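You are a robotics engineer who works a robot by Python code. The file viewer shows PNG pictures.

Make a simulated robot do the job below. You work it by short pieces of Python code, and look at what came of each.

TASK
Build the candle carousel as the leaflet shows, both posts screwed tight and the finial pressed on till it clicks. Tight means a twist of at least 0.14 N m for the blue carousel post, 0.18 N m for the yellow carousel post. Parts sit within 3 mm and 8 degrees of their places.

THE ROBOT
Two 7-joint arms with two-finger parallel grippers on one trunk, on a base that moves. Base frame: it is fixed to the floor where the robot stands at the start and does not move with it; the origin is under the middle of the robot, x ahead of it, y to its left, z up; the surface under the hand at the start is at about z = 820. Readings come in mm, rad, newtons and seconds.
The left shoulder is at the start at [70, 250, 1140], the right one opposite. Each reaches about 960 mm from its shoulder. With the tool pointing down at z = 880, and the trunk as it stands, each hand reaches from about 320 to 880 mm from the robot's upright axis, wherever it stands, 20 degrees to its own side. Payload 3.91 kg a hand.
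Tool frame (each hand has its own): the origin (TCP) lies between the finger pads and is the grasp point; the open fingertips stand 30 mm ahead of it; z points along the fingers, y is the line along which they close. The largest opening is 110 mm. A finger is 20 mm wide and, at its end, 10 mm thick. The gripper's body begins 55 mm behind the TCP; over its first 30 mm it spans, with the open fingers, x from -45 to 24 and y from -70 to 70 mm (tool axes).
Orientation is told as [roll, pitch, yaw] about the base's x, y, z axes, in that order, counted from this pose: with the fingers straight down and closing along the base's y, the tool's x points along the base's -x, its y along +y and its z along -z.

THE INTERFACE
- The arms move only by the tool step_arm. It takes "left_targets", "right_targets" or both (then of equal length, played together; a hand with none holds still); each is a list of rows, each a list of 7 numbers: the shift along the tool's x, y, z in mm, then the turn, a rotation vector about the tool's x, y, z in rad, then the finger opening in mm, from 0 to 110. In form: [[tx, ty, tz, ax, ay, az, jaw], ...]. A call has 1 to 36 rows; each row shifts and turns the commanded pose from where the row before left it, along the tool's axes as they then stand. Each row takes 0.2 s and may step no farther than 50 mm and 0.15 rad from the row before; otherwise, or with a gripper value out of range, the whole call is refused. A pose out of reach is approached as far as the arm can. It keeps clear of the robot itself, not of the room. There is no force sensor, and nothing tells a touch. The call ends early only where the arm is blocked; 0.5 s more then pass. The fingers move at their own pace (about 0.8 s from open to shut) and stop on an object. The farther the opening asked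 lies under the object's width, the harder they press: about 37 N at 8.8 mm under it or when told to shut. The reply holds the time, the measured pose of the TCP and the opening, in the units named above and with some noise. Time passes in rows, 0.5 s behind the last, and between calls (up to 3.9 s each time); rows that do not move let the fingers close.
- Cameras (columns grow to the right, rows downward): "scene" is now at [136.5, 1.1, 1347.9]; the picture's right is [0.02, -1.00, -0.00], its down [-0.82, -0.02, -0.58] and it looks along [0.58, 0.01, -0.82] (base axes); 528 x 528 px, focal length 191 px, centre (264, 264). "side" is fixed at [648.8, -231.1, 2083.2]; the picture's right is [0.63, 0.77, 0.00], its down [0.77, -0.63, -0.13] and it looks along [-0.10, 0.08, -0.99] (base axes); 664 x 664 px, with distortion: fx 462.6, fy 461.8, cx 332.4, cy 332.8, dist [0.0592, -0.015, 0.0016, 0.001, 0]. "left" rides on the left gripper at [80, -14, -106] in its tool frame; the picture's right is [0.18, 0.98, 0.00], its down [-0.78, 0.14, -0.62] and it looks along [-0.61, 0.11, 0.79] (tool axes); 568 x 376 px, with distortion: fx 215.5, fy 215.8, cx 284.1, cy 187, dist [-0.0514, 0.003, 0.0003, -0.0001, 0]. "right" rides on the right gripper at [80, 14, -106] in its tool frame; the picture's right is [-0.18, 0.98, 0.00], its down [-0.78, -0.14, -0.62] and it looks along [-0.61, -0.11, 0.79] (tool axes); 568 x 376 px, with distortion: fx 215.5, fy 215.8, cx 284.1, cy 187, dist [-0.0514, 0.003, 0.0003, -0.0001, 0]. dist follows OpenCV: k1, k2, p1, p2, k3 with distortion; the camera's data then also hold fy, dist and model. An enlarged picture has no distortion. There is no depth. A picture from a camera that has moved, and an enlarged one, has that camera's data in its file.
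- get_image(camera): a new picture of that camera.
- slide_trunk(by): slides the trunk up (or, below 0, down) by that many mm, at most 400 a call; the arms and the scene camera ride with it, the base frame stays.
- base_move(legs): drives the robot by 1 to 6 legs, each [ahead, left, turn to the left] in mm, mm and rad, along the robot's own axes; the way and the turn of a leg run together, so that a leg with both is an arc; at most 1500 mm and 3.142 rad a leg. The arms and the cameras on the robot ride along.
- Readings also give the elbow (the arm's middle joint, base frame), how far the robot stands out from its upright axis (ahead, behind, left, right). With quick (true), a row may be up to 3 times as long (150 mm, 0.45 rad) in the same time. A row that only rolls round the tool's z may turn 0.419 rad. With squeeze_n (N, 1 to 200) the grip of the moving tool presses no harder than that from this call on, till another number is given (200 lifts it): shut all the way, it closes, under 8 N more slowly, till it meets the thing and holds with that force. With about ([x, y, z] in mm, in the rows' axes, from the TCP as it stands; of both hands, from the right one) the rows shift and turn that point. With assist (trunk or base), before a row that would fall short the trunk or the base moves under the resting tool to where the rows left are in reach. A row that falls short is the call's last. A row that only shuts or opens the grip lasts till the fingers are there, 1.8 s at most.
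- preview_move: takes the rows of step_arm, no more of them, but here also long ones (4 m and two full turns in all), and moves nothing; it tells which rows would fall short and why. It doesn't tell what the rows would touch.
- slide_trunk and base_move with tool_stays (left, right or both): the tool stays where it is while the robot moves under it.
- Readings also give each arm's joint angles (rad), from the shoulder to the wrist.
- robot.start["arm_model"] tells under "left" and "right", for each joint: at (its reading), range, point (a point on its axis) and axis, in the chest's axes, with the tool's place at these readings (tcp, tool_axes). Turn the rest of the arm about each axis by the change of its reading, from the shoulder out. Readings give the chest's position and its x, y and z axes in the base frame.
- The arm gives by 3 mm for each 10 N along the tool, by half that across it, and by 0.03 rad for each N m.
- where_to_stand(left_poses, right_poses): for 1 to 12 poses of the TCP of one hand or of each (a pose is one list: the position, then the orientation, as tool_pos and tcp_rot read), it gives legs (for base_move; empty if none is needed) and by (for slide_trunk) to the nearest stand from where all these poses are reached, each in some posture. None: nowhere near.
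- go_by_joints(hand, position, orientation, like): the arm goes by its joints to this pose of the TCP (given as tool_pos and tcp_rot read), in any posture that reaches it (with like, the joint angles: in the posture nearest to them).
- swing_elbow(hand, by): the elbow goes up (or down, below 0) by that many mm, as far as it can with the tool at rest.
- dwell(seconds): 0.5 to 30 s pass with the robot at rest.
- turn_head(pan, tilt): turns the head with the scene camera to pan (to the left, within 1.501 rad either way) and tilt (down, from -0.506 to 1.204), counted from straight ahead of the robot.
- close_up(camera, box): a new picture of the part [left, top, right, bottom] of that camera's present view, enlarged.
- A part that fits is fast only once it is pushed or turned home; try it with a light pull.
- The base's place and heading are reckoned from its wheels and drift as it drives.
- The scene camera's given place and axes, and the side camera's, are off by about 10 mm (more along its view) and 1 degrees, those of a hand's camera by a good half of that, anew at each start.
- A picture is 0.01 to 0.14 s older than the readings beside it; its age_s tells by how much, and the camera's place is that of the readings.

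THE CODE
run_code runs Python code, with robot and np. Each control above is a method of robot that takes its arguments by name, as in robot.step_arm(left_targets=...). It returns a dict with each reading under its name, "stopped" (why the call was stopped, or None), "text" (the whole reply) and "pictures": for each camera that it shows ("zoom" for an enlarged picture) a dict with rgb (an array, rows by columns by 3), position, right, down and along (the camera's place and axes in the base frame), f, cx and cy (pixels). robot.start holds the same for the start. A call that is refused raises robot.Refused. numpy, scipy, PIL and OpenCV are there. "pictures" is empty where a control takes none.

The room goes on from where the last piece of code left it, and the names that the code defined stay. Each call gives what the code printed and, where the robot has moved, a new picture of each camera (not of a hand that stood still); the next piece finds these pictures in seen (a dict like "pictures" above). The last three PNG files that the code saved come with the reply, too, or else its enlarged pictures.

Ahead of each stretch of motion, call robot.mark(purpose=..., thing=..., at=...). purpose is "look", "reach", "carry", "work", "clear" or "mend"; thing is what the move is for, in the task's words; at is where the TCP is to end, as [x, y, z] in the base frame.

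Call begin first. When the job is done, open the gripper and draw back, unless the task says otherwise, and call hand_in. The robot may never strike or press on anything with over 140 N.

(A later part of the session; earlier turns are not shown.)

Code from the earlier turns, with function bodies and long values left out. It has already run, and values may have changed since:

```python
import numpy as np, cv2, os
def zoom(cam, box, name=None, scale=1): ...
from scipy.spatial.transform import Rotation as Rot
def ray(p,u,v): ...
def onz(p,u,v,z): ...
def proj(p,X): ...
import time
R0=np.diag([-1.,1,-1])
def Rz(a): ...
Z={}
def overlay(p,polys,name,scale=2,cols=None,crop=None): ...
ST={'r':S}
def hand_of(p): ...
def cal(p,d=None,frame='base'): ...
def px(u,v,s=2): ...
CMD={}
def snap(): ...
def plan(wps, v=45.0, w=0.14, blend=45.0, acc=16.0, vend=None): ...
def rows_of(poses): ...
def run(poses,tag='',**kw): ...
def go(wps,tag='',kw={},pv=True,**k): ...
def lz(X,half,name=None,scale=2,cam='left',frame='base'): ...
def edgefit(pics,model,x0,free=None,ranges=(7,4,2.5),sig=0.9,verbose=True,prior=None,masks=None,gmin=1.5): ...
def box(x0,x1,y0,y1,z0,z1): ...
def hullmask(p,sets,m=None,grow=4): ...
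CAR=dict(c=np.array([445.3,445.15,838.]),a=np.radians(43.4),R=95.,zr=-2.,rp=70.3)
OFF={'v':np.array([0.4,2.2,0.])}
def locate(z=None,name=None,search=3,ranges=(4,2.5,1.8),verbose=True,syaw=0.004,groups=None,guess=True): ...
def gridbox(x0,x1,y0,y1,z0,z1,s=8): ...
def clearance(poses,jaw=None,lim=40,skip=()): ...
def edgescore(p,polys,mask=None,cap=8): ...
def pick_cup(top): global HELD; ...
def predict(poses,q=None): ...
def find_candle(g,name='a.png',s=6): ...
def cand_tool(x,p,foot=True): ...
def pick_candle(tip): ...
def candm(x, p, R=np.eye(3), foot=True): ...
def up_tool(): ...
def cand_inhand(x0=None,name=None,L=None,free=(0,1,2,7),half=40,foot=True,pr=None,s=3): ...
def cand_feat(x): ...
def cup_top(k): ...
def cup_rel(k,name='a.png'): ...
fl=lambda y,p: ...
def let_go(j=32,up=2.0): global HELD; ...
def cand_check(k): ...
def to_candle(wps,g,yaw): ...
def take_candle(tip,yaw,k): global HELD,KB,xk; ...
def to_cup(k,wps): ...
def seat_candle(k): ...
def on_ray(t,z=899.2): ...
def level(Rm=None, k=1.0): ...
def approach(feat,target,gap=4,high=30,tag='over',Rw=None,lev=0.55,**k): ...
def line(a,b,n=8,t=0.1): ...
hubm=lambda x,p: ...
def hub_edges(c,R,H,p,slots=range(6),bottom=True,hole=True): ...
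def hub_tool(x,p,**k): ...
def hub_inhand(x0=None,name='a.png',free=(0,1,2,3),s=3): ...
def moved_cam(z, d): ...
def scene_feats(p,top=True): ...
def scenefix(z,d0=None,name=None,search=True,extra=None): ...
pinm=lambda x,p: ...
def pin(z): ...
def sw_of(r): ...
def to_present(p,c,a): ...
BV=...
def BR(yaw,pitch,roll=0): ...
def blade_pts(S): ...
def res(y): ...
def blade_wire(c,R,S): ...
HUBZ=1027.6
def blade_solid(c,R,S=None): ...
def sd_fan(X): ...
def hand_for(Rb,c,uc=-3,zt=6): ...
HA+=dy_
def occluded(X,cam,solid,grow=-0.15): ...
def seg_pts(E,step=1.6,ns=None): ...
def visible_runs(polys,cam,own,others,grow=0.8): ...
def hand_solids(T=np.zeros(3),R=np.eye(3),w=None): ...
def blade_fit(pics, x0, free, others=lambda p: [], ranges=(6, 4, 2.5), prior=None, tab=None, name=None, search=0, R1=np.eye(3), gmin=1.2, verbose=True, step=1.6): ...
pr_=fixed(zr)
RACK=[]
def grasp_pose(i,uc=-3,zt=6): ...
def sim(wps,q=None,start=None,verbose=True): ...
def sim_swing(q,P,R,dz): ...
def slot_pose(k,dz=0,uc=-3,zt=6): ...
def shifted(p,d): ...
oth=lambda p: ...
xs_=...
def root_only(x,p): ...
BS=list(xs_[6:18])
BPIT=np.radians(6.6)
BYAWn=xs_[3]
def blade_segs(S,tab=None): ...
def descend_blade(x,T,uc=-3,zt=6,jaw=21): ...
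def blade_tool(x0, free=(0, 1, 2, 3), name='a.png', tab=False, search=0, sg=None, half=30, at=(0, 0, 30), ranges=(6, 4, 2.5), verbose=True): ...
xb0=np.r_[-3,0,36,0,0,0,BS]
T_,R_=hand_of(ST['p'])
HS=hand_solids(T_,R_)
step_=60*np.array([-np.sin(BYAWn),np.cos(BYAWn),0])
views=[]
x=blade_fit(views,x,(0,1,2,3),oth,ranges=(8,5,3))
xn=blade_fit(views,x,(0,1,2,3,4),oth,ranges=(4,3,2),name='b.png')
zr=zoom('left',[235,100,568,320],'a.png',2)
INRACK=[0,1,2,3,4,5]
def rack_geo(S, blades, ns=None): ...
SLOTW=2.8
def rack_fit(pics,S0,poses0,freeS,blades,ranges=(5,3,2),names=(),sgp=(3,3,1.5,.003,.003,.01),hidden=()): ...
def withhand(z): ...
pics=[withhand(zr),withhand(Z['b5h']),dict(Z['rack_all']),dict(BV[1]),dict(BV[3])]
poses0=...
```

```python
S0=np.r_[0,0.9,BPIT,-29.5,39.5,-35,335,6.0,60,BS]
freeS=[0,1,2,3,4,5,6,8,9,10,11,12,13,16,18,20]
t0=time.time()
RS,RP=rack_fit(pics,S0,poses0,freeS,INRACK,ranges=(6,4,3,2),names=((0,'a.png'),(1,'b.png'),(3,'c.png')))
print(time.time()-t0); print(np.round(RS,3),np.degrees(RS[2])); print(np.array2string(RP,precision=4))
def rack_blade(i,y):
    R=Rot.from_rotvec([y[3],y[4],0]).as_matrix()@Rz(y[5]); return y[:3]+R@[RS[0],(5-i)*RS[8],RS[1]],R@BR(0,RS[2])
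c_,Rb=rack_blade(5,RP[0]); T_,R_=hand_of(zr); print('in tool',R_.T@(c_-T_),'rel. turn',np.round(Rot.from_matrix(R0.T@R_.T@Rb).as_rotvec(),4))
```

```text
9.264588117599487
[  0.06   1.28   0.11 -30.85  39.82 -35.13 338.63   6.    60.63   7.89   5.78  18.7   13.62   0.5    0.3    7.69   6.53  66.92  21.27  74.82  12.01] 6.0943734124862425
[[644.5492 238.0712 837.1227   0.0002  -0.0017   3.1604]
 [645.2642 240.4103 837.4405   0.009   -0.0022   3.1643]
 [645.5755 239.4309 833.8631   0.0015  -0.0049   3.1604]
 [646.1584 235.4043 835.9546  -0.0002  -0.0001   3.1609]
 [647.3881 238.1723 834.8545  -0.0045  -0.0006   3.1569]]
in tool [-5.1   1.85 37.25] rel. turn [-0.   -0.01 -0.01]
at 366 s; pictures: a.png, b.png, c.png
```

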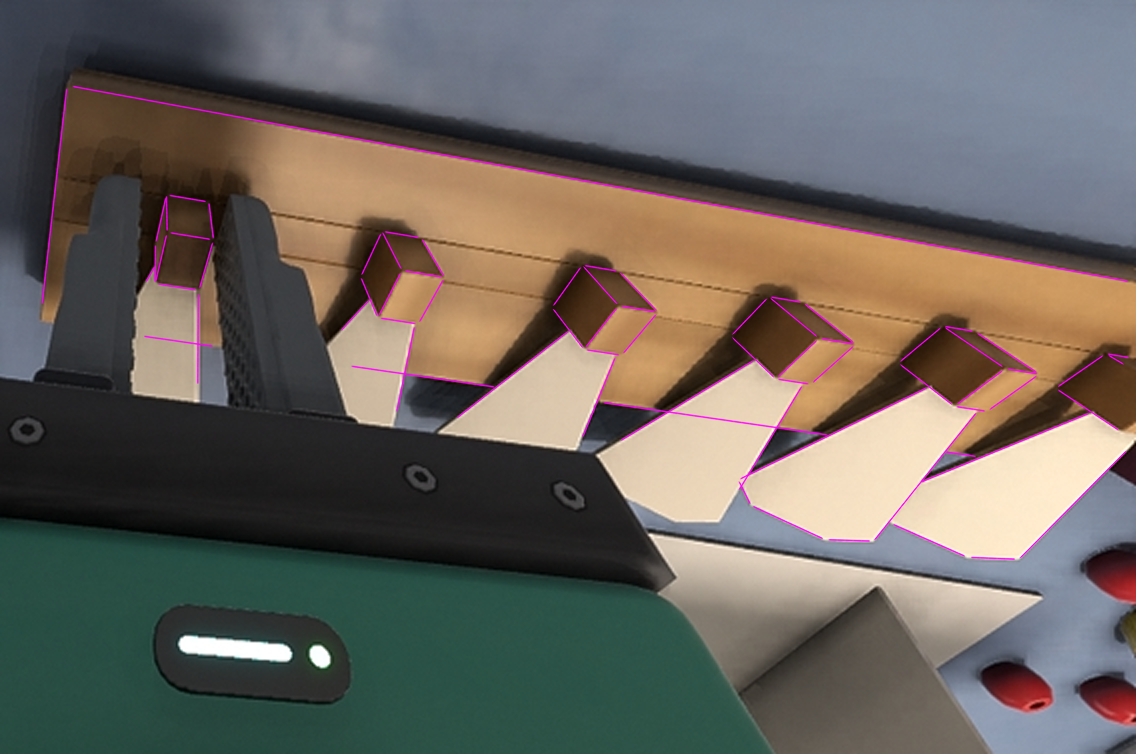

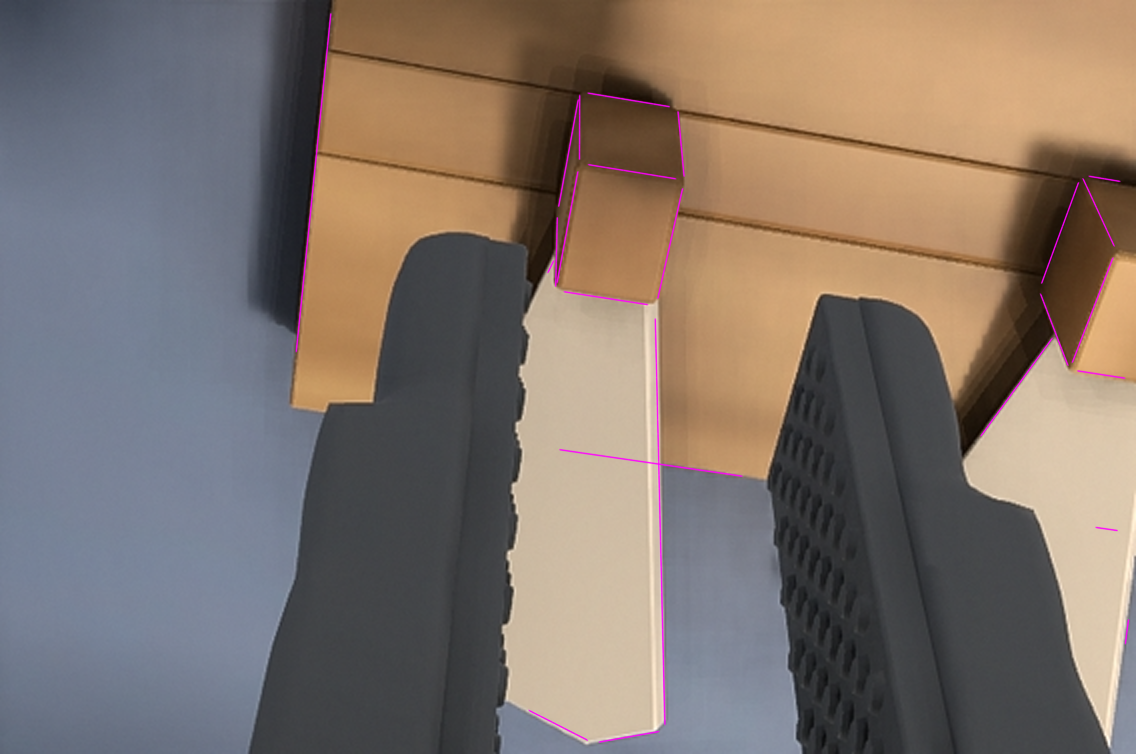

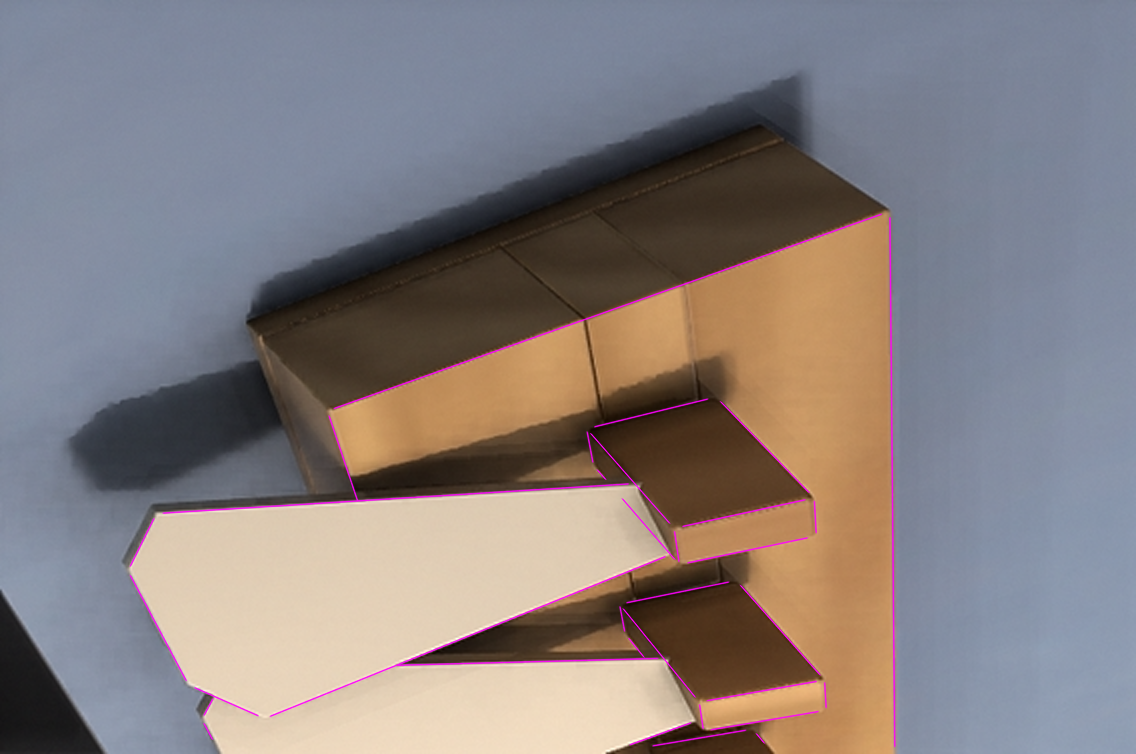

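```python
def blade_segs(S,tab=None):
    P=blade_pts(S); E=[]
    for a,b in zip('ACDEF','CDEFB'): E+=[(P[a],P[b])]
    r=['+o','+i','-i','-o']
    for i in range(4): E+=[(P['t'+r[i]],P['t'+r[(i+1)%4]]),(P['b'+r[i]],P['b'+r[(i+1)%4]]),(P['b'+r[i]],P['t'+r[i]])]
    top=np.array([P[k] for k in 'ABCDEF'])
    sol=[np.array([P[k] for k in P if k[0] in 'bt']),np.r_[top,top-2.4*np.array([0,-np.sin(S[4]),np.cos(S[4])])]]
    if tab is not None:
        a,b,L=tab[:3]; q=[(a,-b),(-a,-b),(-a,b),(a,b)]
        for i in range(4): E+=[(np.r_[q[i],0.],np.r_[q[i],-L]),(np.r_[q[i],-L],np.r_[q[(i+1)%4],-L])]
        sol.append(box(-a,a,-b,b,-L,0))
    return E,sol
S1=RS.copy(); k=60/RS[8]; S1[[0,1,3,4,5,6,8,9,10,11,12,16,17,18,19,20]]*=k
P1=RP.copy()
for p,y in zip(pics,P1): y[:3]=p['position']+(y[:3]-p['position'])*k; y[3:5]=0
freeS=[1,2,3,4,5,6,9,10,11,12,13,16,17,18,19,20]
RS,RP=rack_fit(pics,S1,P1,freeS,INRACK,ranges=(4,3,2,2),names=((0,'a.png'),(1,'b.png')),sgp=(3,3,3,.002,.002,.01))
print(np.round(RS,3),np.degrees(RS[2])); print(np.round(RP[:,:3],2),np.round(RP[:,3:5]*1000,1),np.degrees(RP[:,5]))
c_,Rb=rack_blade(5,RP[0]); T_,R_=hand_of(zr); print('in tool',R_.T@(c_-T_),'rel. turn mrad',np.round(1000*Rot.from_matrix(R0.T@R_.T@Rb).as_rotvec(),1))
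```

```text
[  0.06   1.27   0.11 -30.55  39.38 -34.78 335.14   6.    60.     7.82   5.73  18.51  13.46   0.5    0.3    7.69   6.49  66.11  21.03  74.01  11.93] 6.109693735353131
[[645.27 238.3  838.8 ]
 [645.99 240.6  839.63]
 [645.59 240.93 838.38]
 [645.   238.87 837.76]
 [644.35 238.81 837.75]] [[ 0.1 -1.2]
 [ 6.9 -0.7]
 [ 1.6 -4. ]
 [-0.   0.2]
 [-3.6 -0.9]] [181.08 181.31 181.08 181.12 180.88]
in tool [-4.18  1.64 35.68] rel. turn mrad [ -2.3  -8.4 -10.7]
at 366 s; pictures: a.png, b.png
```

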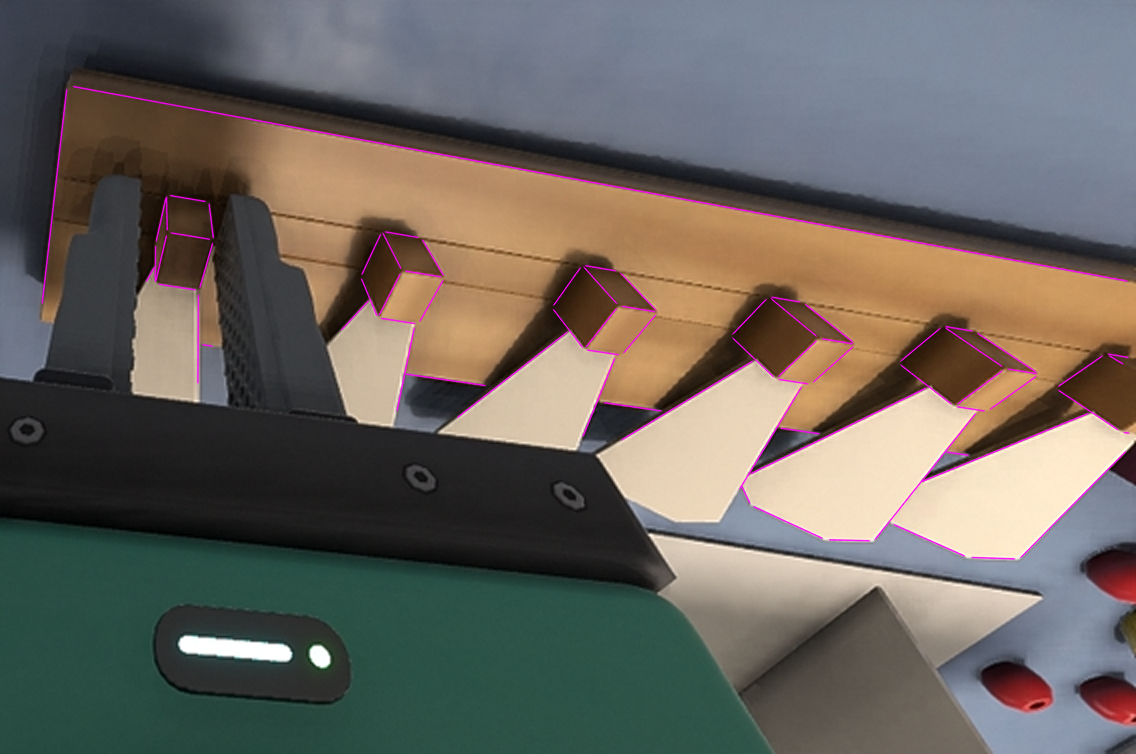

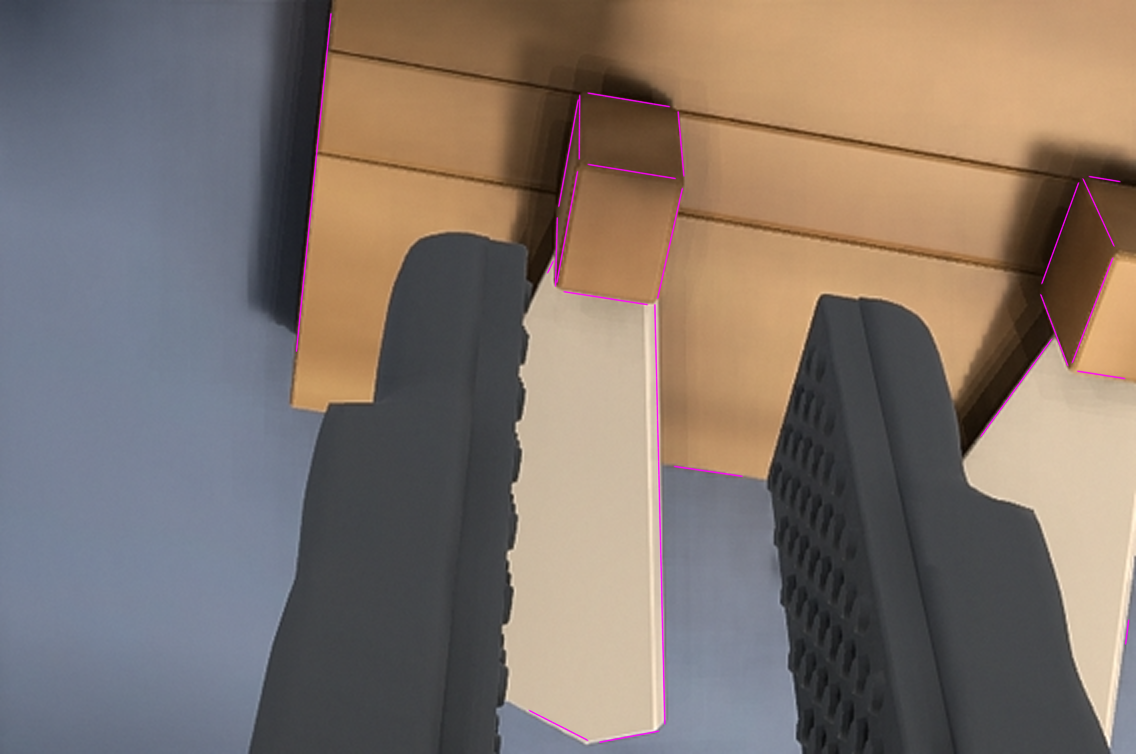

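```python
BS=list(RS[9:21]); BPIT=RS[2]; RACKP=RP[0].copy(); RACKP[3:5]=0
def rack_view(i,name='b.png',half=110,search=True):
    g=rack_blade(i,RACKP)[0]; ctr=g+np.array([-8,-60 if i>1 else (0 if i==1 else 50),5])
    z=lz(ctr,half*0.62); p=withhand(z); T,R=hand_of(z)
    y0=RACKP.copy(); y0[2]=839.0
    _,y=rack_fit([p],RS,[y0],[],INRACK,ranges=(7,5,3,2,2),names=((0,name),) if name else (),sgp=(4,4,1.5,.002,.002,.006)); y=y[0]
    c,Rb=rack_blade(i,y); ct=R.T@(c-T); v=Rot.from_matrix(R0.T@R.T@Rb).as_rotvec()
    print('  rack',y[:3],'tilt mrad',np.round(y[3:5]*1000,1),'yaw %.2f'%np.degrees(y[5]),'| blade in tool',ct,'turn mrad',np.round(1000*v,1))
    return ct,v,c,Rb,T
def grip_blade(ct,want=(-3,0),sq=20):
    d=CMD['R']@np.array([0.85*(ct[0]-want[0]) if abs(ct[0]-want[0])>0.8 else 0,0.9*ct[1],0]); P=CMD['P']+d
    run(([(P,CMD['R'],CMD['jaw'])] if np.linalg.norm(d)>0.5 else [])+[(P,CMD['R'],0)],'grip blade',squeeze_n=sq)
grip_blade(R_.T@(c_-T_))
INRACK.remove(5); INRACK_=list(INRACK)
INRACK=[0,1,2,3,4,5]; ct,v,*_=rack_view(5); INRACK=INRACK_
xb=blade_tool(np.r_[ct[0],0,ct[2],0,v[1],0,BS],free=(0,1,3,5),sg=[9,9,1,.05,.02,.02])
```

```text
[grip blade] t=367.5 pos [646.8 239.7 876.3] rot [ 0.004  0.115 -3.112] jaw 11.3 elbow [ 386.5  396.1 1309.4] q [ 1.42  0.82 -2.16  1.51 -1.76  0.78  0.78] chest z 1362.8 stopped: None
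   hand [644.24 239.81 876.56] rpy [ 0.0026  0.1134 -3.1132] err [ 0.05 -0.81  0.08] rot err [-0.0027  0.0017  0.0022]
  rack [645.15 240.24 839.3 ] tilt mrad [-0.6 -1.3] yaw 181.08 | blade in tool [-3.23 -0.51 35.86] turn mrad [-0.9 -5.6 -9.5]
blade [-3.11 -2.68 35.86] yaw -0.72 pitch -0.32 roll -1.94
at 367 s; pictures: scene, left, side, b.png, a.png
```

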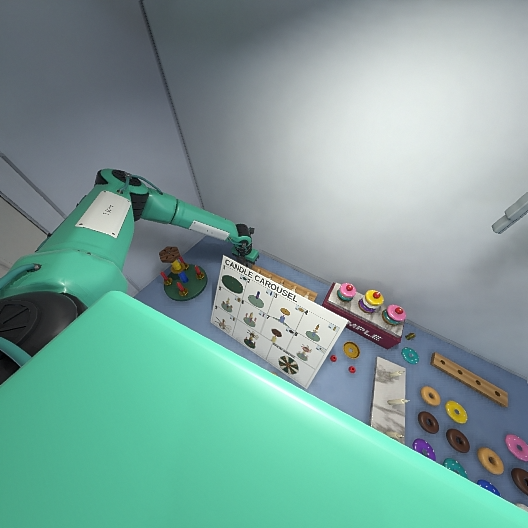

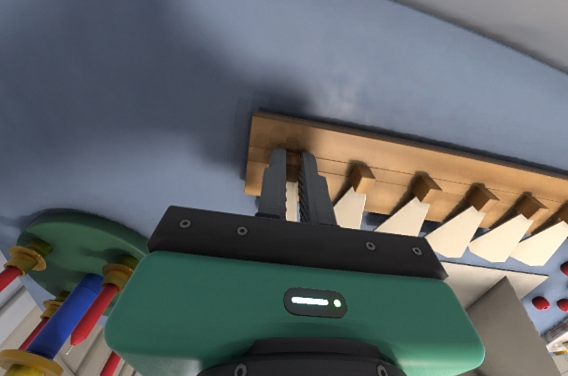

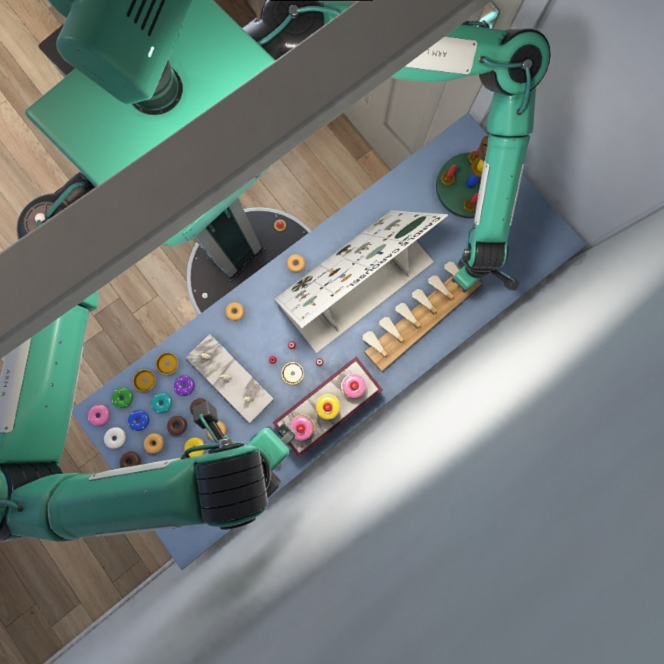

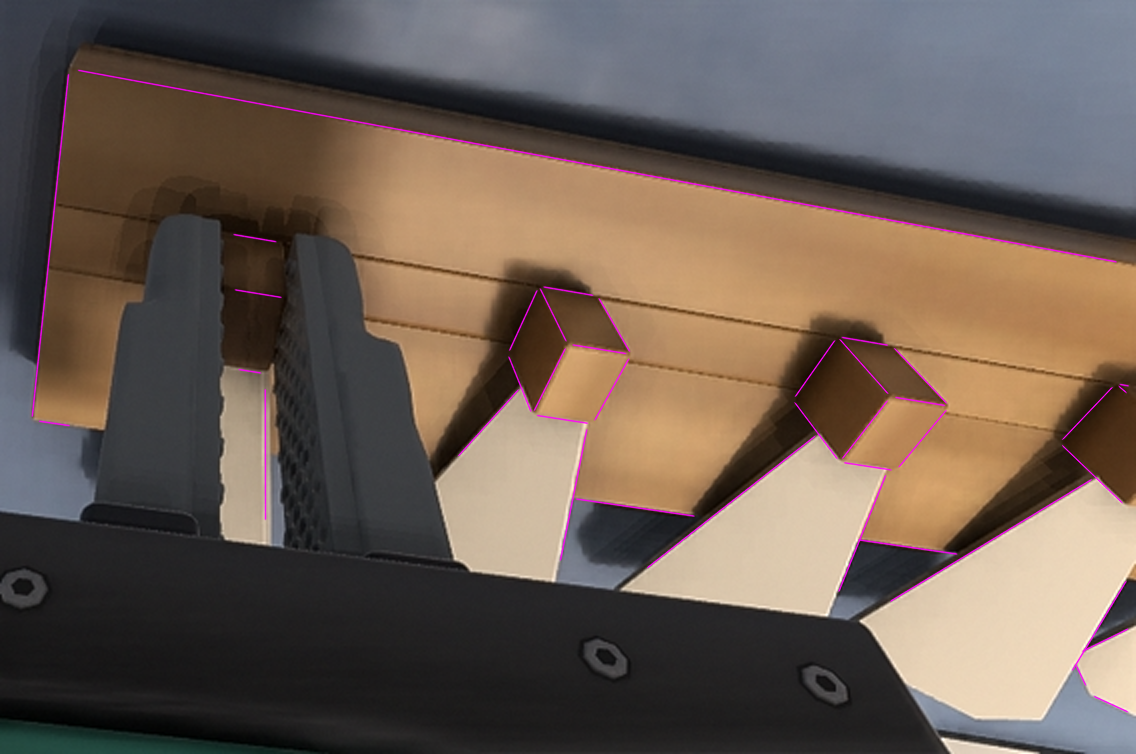

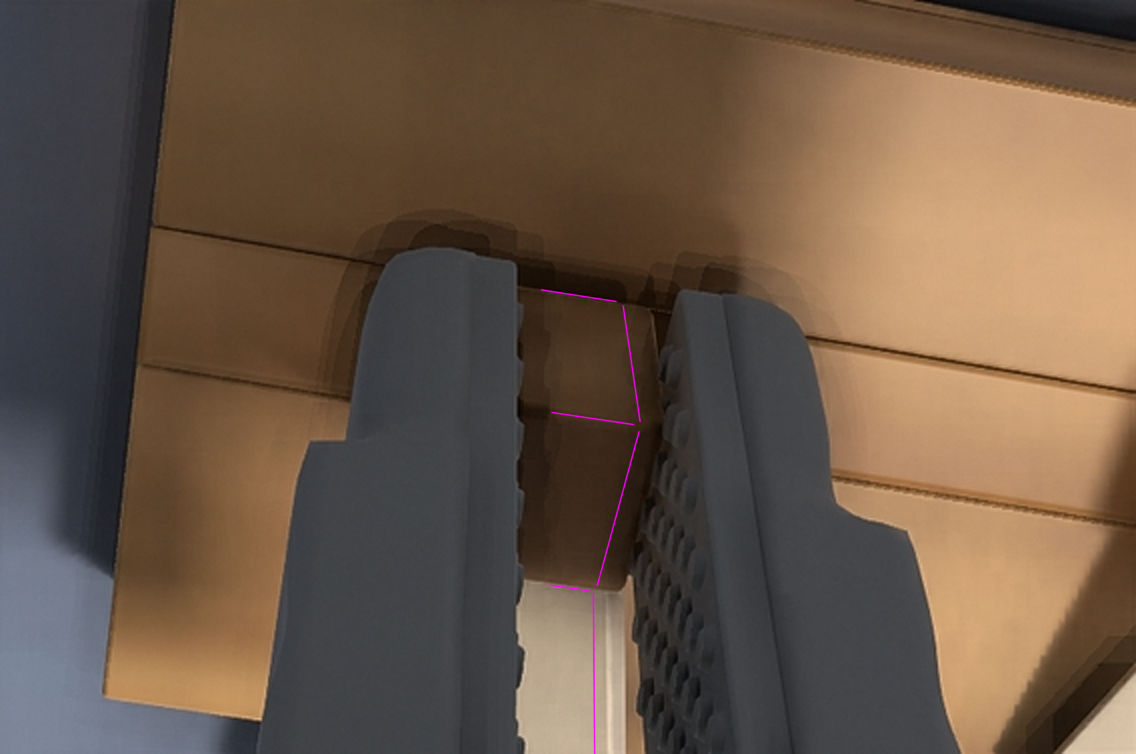

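```python
def held_blade(c,pitch,L=15):
    R=R0@BR(0,pitch); P=blade_pts(BS); out=[c+np.concatenate([gridbox(-8,8,-6,6,0,19,6)])@R.T, c+gridbox(-5.5,5.5,-2,2,-L,0,5)@R.T]
    v=np.array([P[k] for k in 'ACDEFB']); out.append(c+np.concatenate([a+(b-a)*np.linspace(0,1,8)[:,None] for a,b in zip(v,np.roll(v,1,0))])@R.T); return out
BT={'c':np.array([ct[0],0,ct[2]]),'pitch':v[1]}
HELD=held_blade(BT['c'],BT['pitch'])
def slot_c(k,dz=0): a=HA+k*np.pi/3; return np.r_[CAR['c'][:2],HUBZ+dz]+Rz(a)@[23.1,0,0]
def hand_at_slot(k,dz):
    R=Rz(HA+k*np.pi/3)@BR(0,-BT['pitch'])@R0; return slot_c(k,dz)-R@BT['c'],R
def carry_plan(k,dz=48):
    P=CMD['P'].copy(); out=-CMD['R'][:,0]*[1,1,0]; poses=[(P+out*0.04*d+[0,0,d],CMD['R'],0) for d in (3,9,18)]
    sv=dict(CMD); CMD['P']=poses[-1][0]; Ps,Rs=hand_at_slot(k,dz); a=np.degrees(HA)+60*k
    f=lambda t:np.radians(181+t*(a-181))
    if P[1]>200: w=[(P+[-8,5,120],None,None),((585,345,1140),f(.55),None),(Ps+[12,-10,22],f(.96),None),(Ps,Rs,None)]
    else: w=[(P+[-8,0,130],None,None),((625,P[1]+70,1135),f(.25),None),((575,345,1160),f(.7),None),(Ps+[10,-10,22],f(.97),None),(Ps,Rs,None)]
    poses+=plan(w,acc=20); CMD.update(sv); return poses
poses=carry_plan(5); m=clearance(poses); predict(poses)
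t=robot.preview_move(left_targets=rows_of(poses))['text']; print(t[:300])
```

```text
clearance (26 rows): held-post 25@25; cam-wallB 28@0; held-fan 33@25
predict: end q [ 1.96  1.64 -2.1   1.92 -1.65  1.45  2.81] err 0.0 elbow [  94.05  492.3  1350.16] arm centreline to {'leaflet': 84, 'wallL': 131, 'wallB': 148, 'post': 204, 'sample': 366, 'fan': 188} q7 range 0.74 2.81
every row is in reach
at 367 s; pictures: scene, side
```

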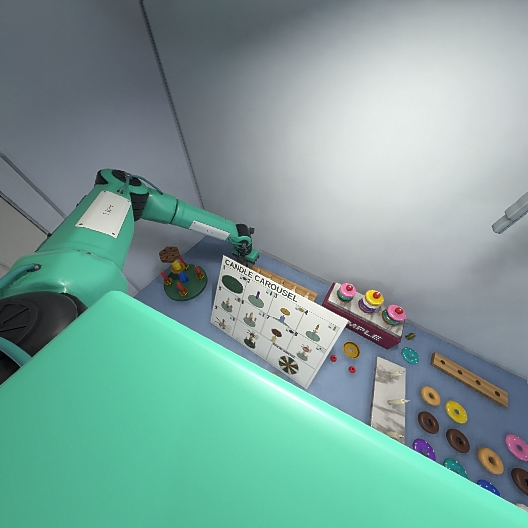

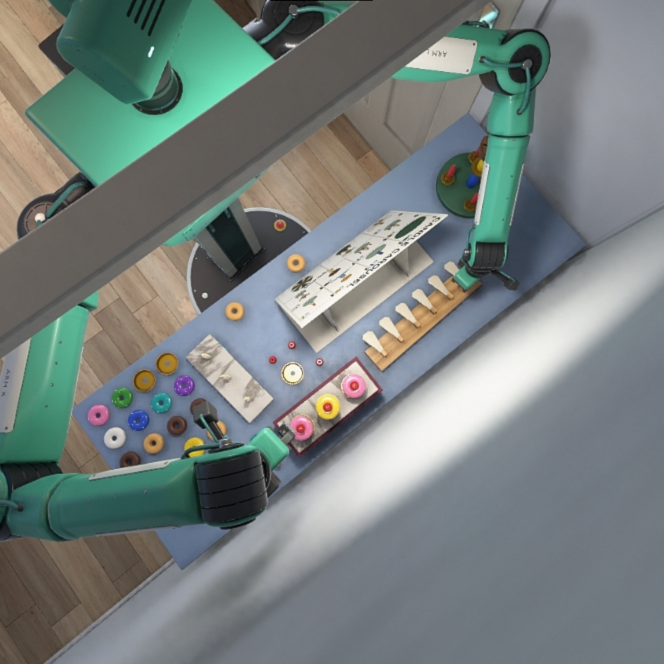

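```python
robot.mark(purpose='carry',thing='blade',at=[float(a) for a in hand_at_slot(5,0)[0]])
run(poses,'hover slot'); OFF['v']=np.zeros(3)
def handmask(z):
    w=ST['r']['left_grip_width']/2
    return hullmask(cal(z,frame='tool'),[box(-10,10,w,w+11,-60,30),box(-10,10,-w-11,-w,-60,30),box(-10,10,w,w+17,-60,3),box(-10,10,-w-17,-w,-60,3),box(-25,24,-72,72,-100,-55)]+[h for h in HELD])
locate(search=5)
Z['tab1']=lz([0,0,48],22,'a.png',frame='tool')
z=lz(np.r_[CAR['c'][:2],HUBZ],50,'b.png')
zs_=lz(np.r_[CAR['c'][:2],985],60,'c.png',cam='scene')
```

```text
[hover slot] t=373.2 pos [ 456.6  433.6 1110.8] rot [ 0.     0.005 -0.537] jaw 11.0 elbow [  92.5  490.4 1348.6] q [ 1.9   1.64 -2.04  1.94 -1.65  1.44  2.82] chest z 1363.0 stopped: None
   hand [ 454.38  433.18 1111.03] rpy [ 0.0025  0.0051 -0.54  ] err [-1.69 -2.65 -0.45] rot err [ 0.0019 -0.0017  0.0018]
  true hand [ 453.86  436.93 1109.65]  minus cmd [-2.22  1.09 -1.83] rot-cmd [-0.0011 -0.0032  0.0014] | fit z 839.43 tilt 0.0030 0.0015
at 373 s; pictures: scene, left, side, a.png, b.png, c.png
```

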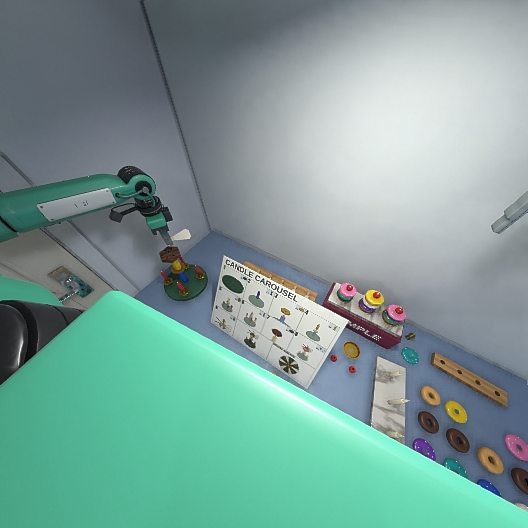

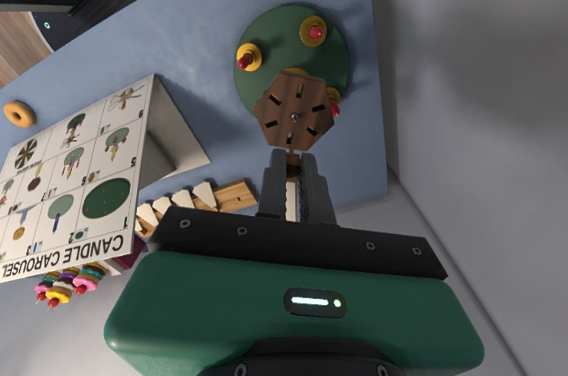

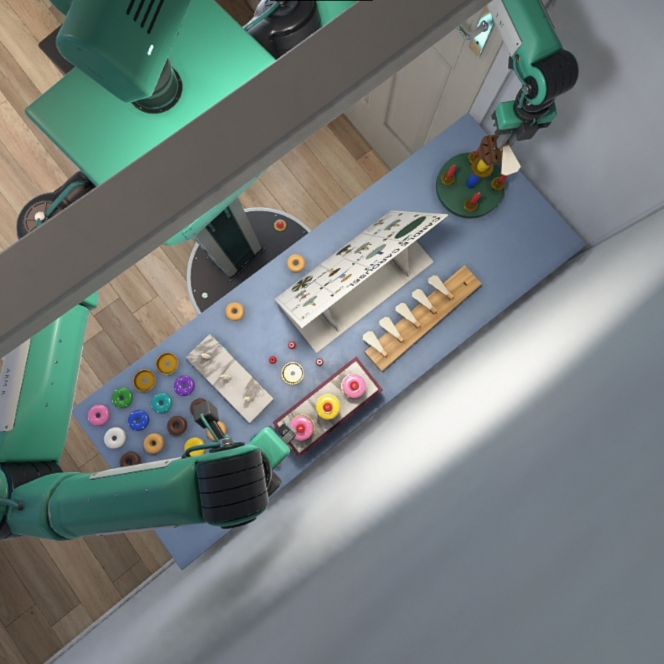

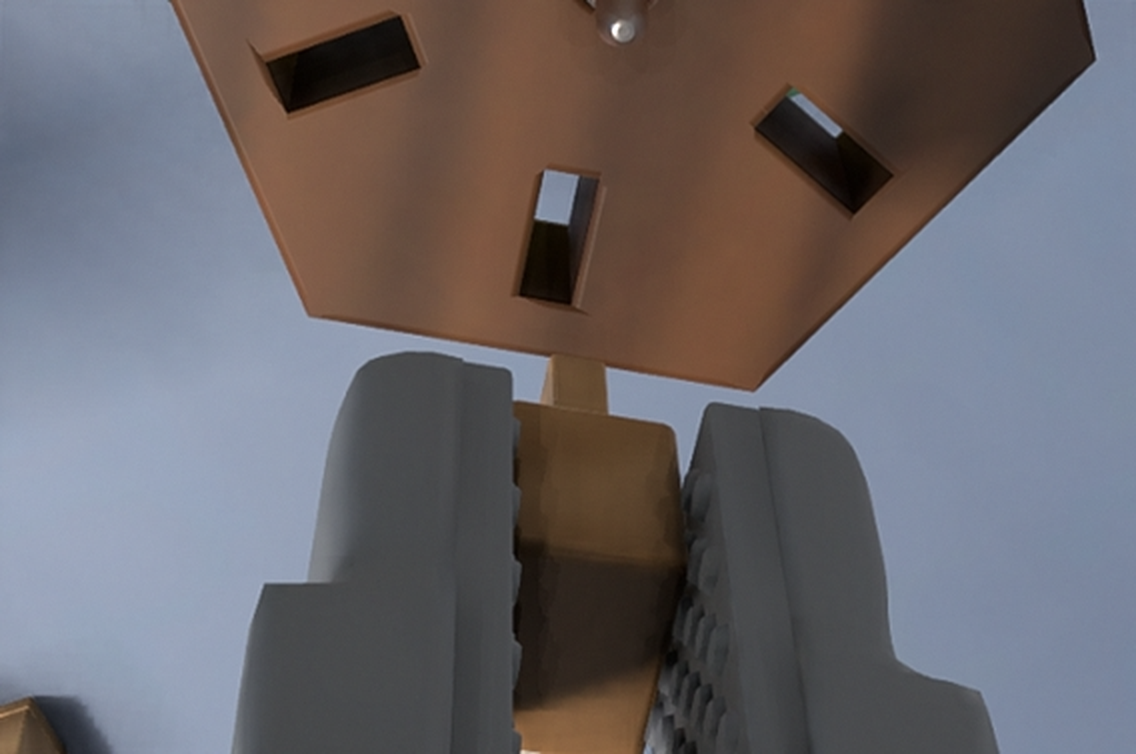

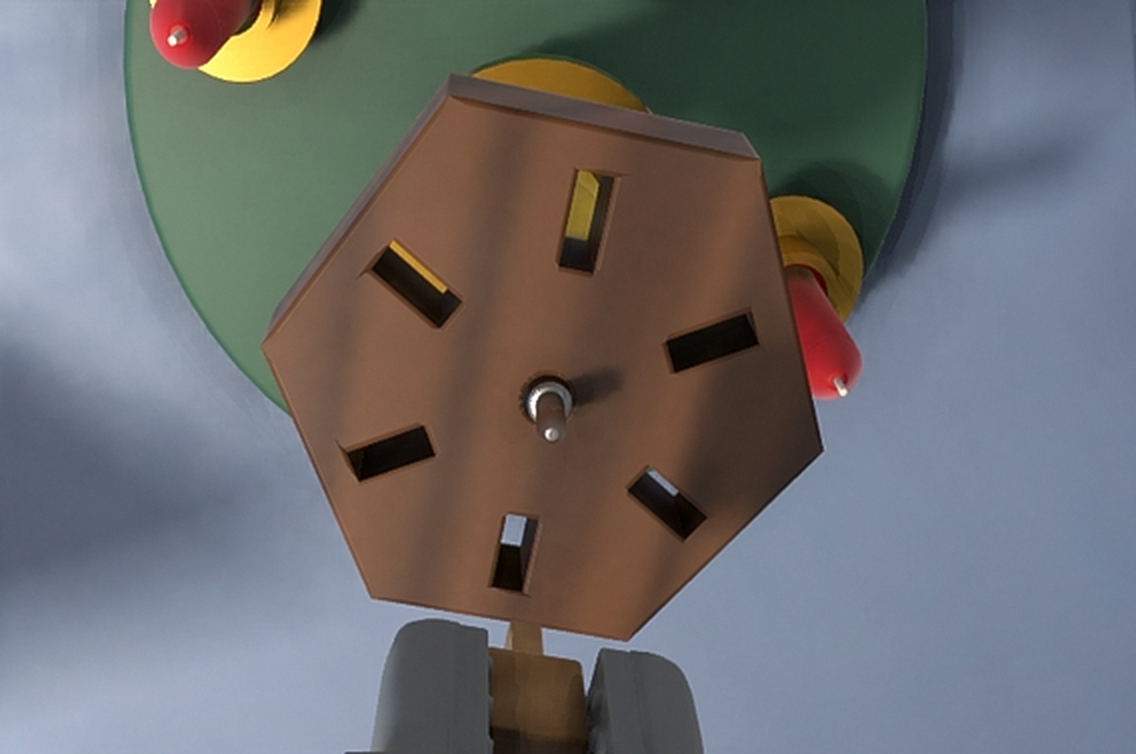

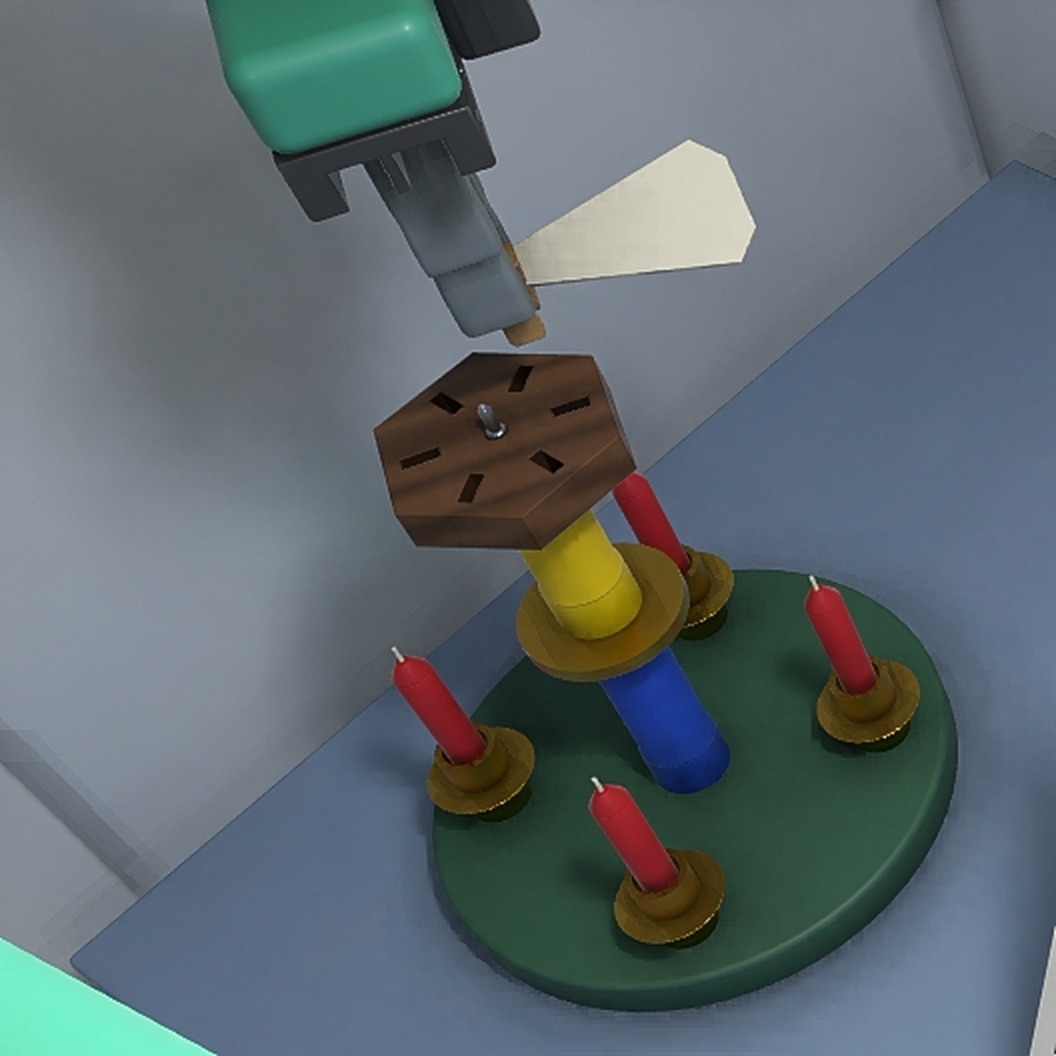

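```python
import inspect
from PIL import Image
print(list(Z.keys())[-10:])
Image.fromarray(Z['tab1']['rgb']).resize((1136,752),Image.BICUBIC).save('a.png')
Image.fromarray(z['rgb']).resize((1136,752),Image.BICUBIC).save('b.png')
Image.fromarray(zs_['rgb']).resize((1056,1056),Image.BICUBIC).save('c.png')
```

```text
['cand_scene', 'fin_c2', 'bl_c', 'fin_c4', 'bl_d', 'hub4', 'pin_t', 'rack_all', 'b5h', 'tab1']
at 373 s; pictures: a.png, b.png, c.png
```

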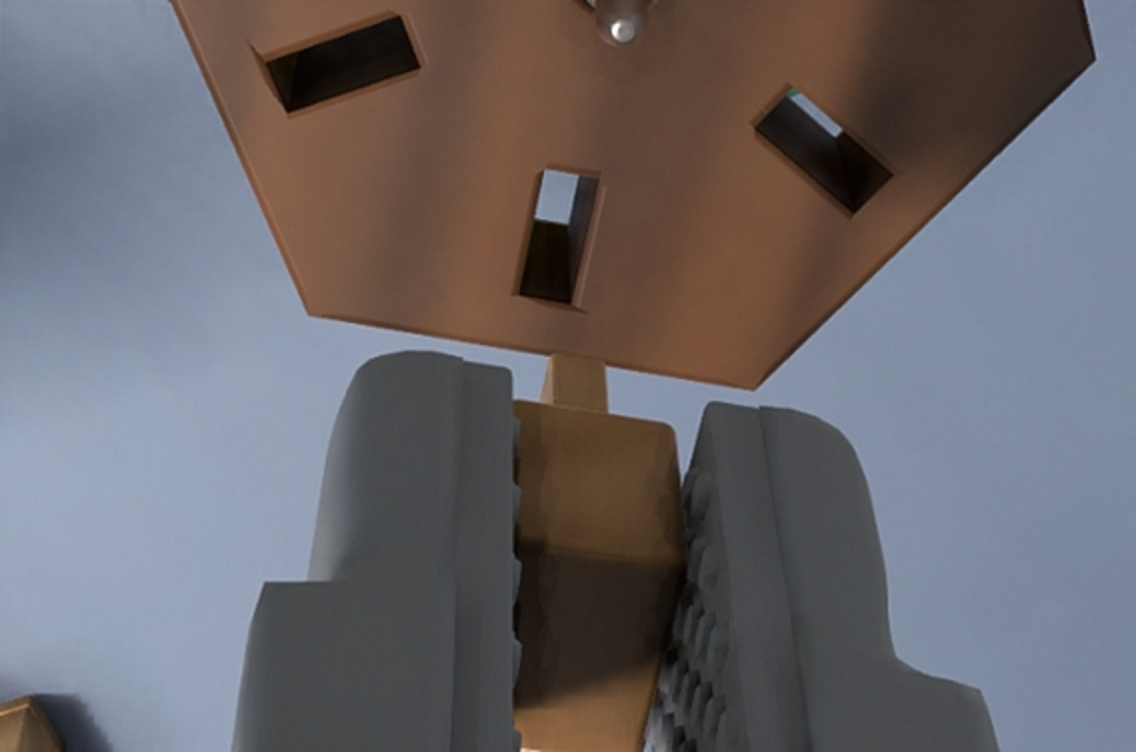

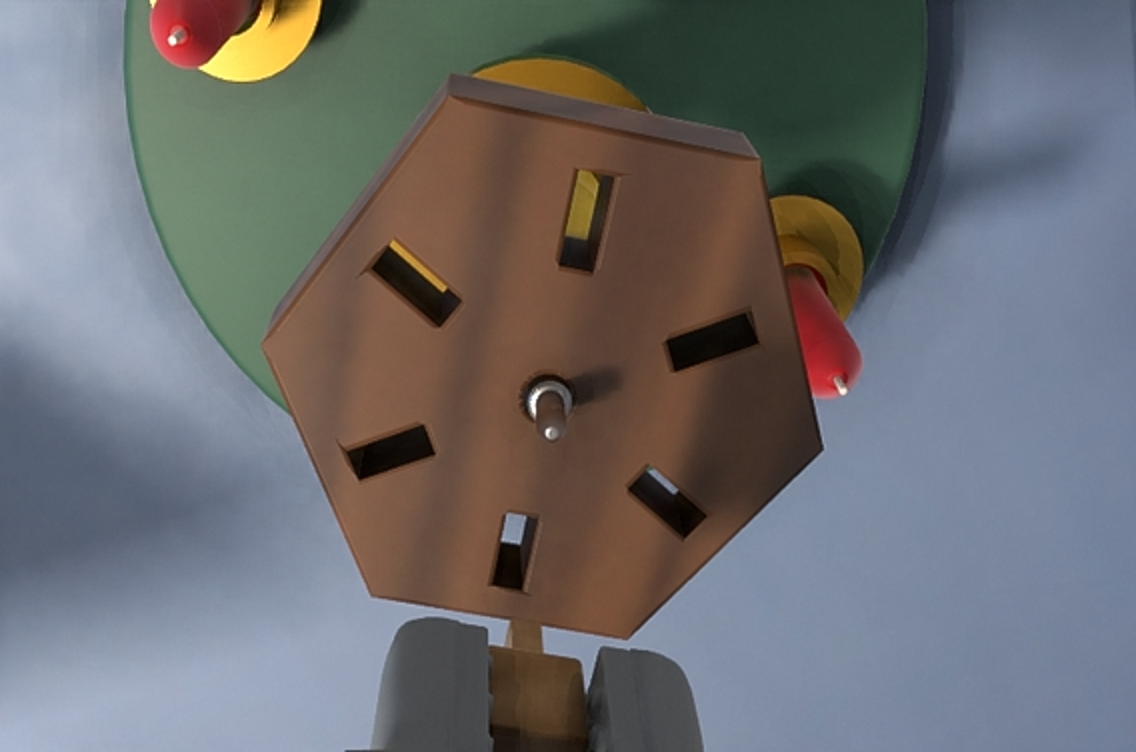

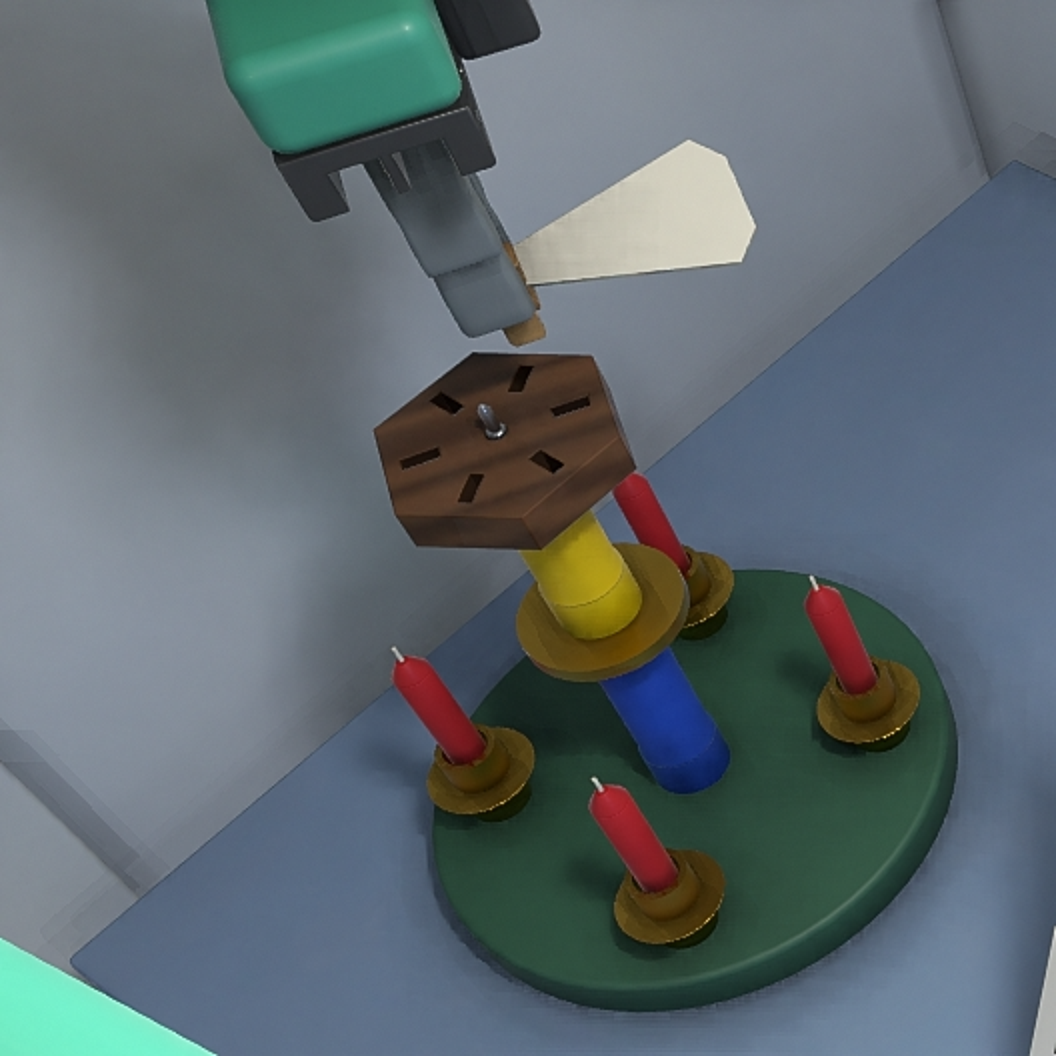

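```python
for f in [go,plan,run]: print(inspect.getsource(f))
def hub_meas(name='a.png',half=52,slots=range(6),extra=(),verbose=True,z=None,search=True):
    # hub pose in the tool frame; x=[centre of top, angle of slot0 rel. to the tool's outward direction, tilts]
    Th,Rt=ST['Th'],ST['Rt']; c=Rt.T@(np.r_[CAR['c'][:2],HUBZ]-Th)
    if z is None: z=lz(c+[-6,0,0],half,frame='tool')
    p=cal(z,frame='tool'); Rw=Rt.T@Rz(HA)
    a=np.arctan2(*(R0.T@Rw)[1::-1,0]); v=Rot.from_matrix(Rw@(R0@Rz(a)).T).as_rotvec()
    x=np.r_[c,a,v[:2]]; x0=x.copy(); m=handmask(z)
    if len(extra): m=hullmask(p,[(s-Th)@Rt for s in extra],m,grow=4)
    mod=lambda x,q:hub_tool(x,q,slots=slots,hole=False)
    x=edgefit([p],mod,x,masks=[m],ranges=(9,5,3,2),verbose=verbose,prior=lambda x:[0.5*(x[4]-x0[4])/0.004,0.5*(x[5]-x0[5])/0.004])
    if name: overlay(p,mod(x,p),name)
    Rh=Rot.from_rotvec([x[4],x[5],0]).as_matrix()@R0@Rz(x[3]); Rw=Rt@Rh; ha=np.arctan2(Rw[1,0],Rw[0,0])
    if verbose: print('  hub in tool',x[:3],'vs locate',x[:3]-x0[:3],'HA %.2f'%np.degrees(ha))
    return x[:3],Rh,ha
hc,hR,ha=hub_meas()
sl=hc+hR@Rz(5*np.pi/3)@[23.1,0,0]; print('slot in tool',sl,'slot axes',Rot.from_matrix(hR@Rz(5*np.pi/3)@R0.T).as_rotvec())
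p=cal(Z['tab1'],frame='tool')
def onplane(p,uv,n,d):
    r=ray(p,*uv) if False else None
import inspect; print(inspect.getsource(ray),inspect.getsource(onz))
```

```text
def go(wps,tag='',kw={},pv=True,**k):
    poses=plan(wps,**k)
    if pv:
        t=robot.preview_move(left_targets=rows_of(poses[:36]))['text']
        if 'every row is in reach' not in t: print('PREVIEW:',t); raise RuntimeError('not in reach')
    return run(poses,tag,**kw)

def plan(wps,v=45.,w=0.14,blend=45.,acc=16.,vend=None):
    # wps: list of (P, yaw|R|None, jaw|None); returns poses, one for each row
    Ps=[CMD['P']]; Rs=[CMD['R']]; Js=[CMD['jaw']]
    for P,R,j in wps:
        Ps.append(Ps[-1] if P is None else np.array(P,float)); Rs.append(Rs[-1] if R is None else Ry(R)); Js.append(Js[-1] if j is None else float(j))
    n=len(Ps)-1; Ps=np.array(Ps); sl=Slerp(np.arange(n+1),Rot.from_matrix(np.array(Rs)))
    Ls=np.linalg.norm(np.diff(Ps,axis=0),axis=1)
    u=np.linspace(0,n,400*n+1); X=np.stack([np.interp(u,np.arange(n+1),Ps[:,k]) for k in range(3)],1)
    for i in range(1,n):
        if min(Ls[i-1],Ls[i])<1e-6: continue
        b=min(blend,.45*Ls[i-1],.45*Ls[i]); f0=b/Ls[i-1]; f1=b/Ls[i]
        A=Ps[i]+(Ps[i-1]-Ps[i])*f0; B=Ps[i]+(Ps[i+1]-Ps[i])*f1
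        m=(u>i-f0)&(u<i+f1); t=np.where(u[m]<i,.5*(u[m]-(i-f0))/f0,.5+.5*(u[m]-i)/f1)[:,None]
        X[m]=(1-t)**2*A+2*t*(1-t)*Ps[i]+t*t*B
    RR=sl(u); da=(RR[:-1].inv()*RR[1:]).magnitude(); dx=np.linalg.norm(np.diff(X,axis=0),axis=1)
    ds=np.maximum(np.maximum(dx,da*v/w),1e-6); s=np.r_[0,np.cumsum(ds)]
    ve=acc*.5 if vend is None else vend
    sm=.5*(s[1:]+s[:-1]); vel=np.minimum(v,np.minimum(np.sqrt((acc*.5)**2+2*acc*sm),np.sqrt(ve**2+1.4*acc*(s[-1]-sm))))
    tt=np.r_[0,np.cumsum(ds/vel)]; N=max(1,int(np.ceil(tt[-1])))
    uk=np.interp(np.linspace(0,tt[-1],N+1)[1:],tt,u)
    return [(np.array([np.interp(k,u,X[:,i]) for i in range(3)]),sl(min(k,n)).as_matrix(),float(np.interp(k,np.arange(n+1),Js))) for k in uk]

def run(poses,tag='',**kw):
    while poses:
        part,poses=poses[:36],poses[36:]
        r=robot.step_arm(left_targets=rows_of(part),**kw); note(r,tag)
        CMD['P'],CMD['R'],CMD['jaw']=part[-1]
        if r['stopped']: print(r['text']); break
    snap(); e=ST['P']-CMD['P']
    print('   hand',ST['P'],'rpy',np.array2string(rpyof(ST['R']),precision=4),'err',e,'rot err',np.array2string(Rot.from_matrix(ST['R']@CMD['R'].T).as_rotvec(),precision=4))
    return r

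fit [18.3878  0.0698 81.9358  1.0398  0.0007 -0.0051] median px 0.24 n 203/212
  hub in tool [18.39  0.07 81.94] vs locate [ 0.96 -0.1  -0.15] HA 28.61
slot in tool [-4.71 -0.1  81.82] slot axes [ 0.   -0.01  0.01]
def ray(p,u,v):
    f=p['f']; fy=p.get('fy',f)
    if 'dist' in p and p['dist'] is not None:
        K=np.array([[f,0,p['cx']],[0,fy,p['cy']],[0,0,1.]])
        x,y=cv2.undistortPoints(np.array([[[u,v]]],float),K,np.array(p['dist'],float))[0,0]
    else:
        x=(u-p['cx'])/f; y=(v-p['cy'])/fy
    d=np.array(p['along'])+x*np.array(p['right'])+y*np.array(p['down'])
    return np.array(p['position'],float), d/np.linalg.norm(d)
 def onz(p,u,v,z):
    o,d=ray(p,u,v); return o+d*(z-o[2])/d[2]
at 373 s; pictures: a.png
```

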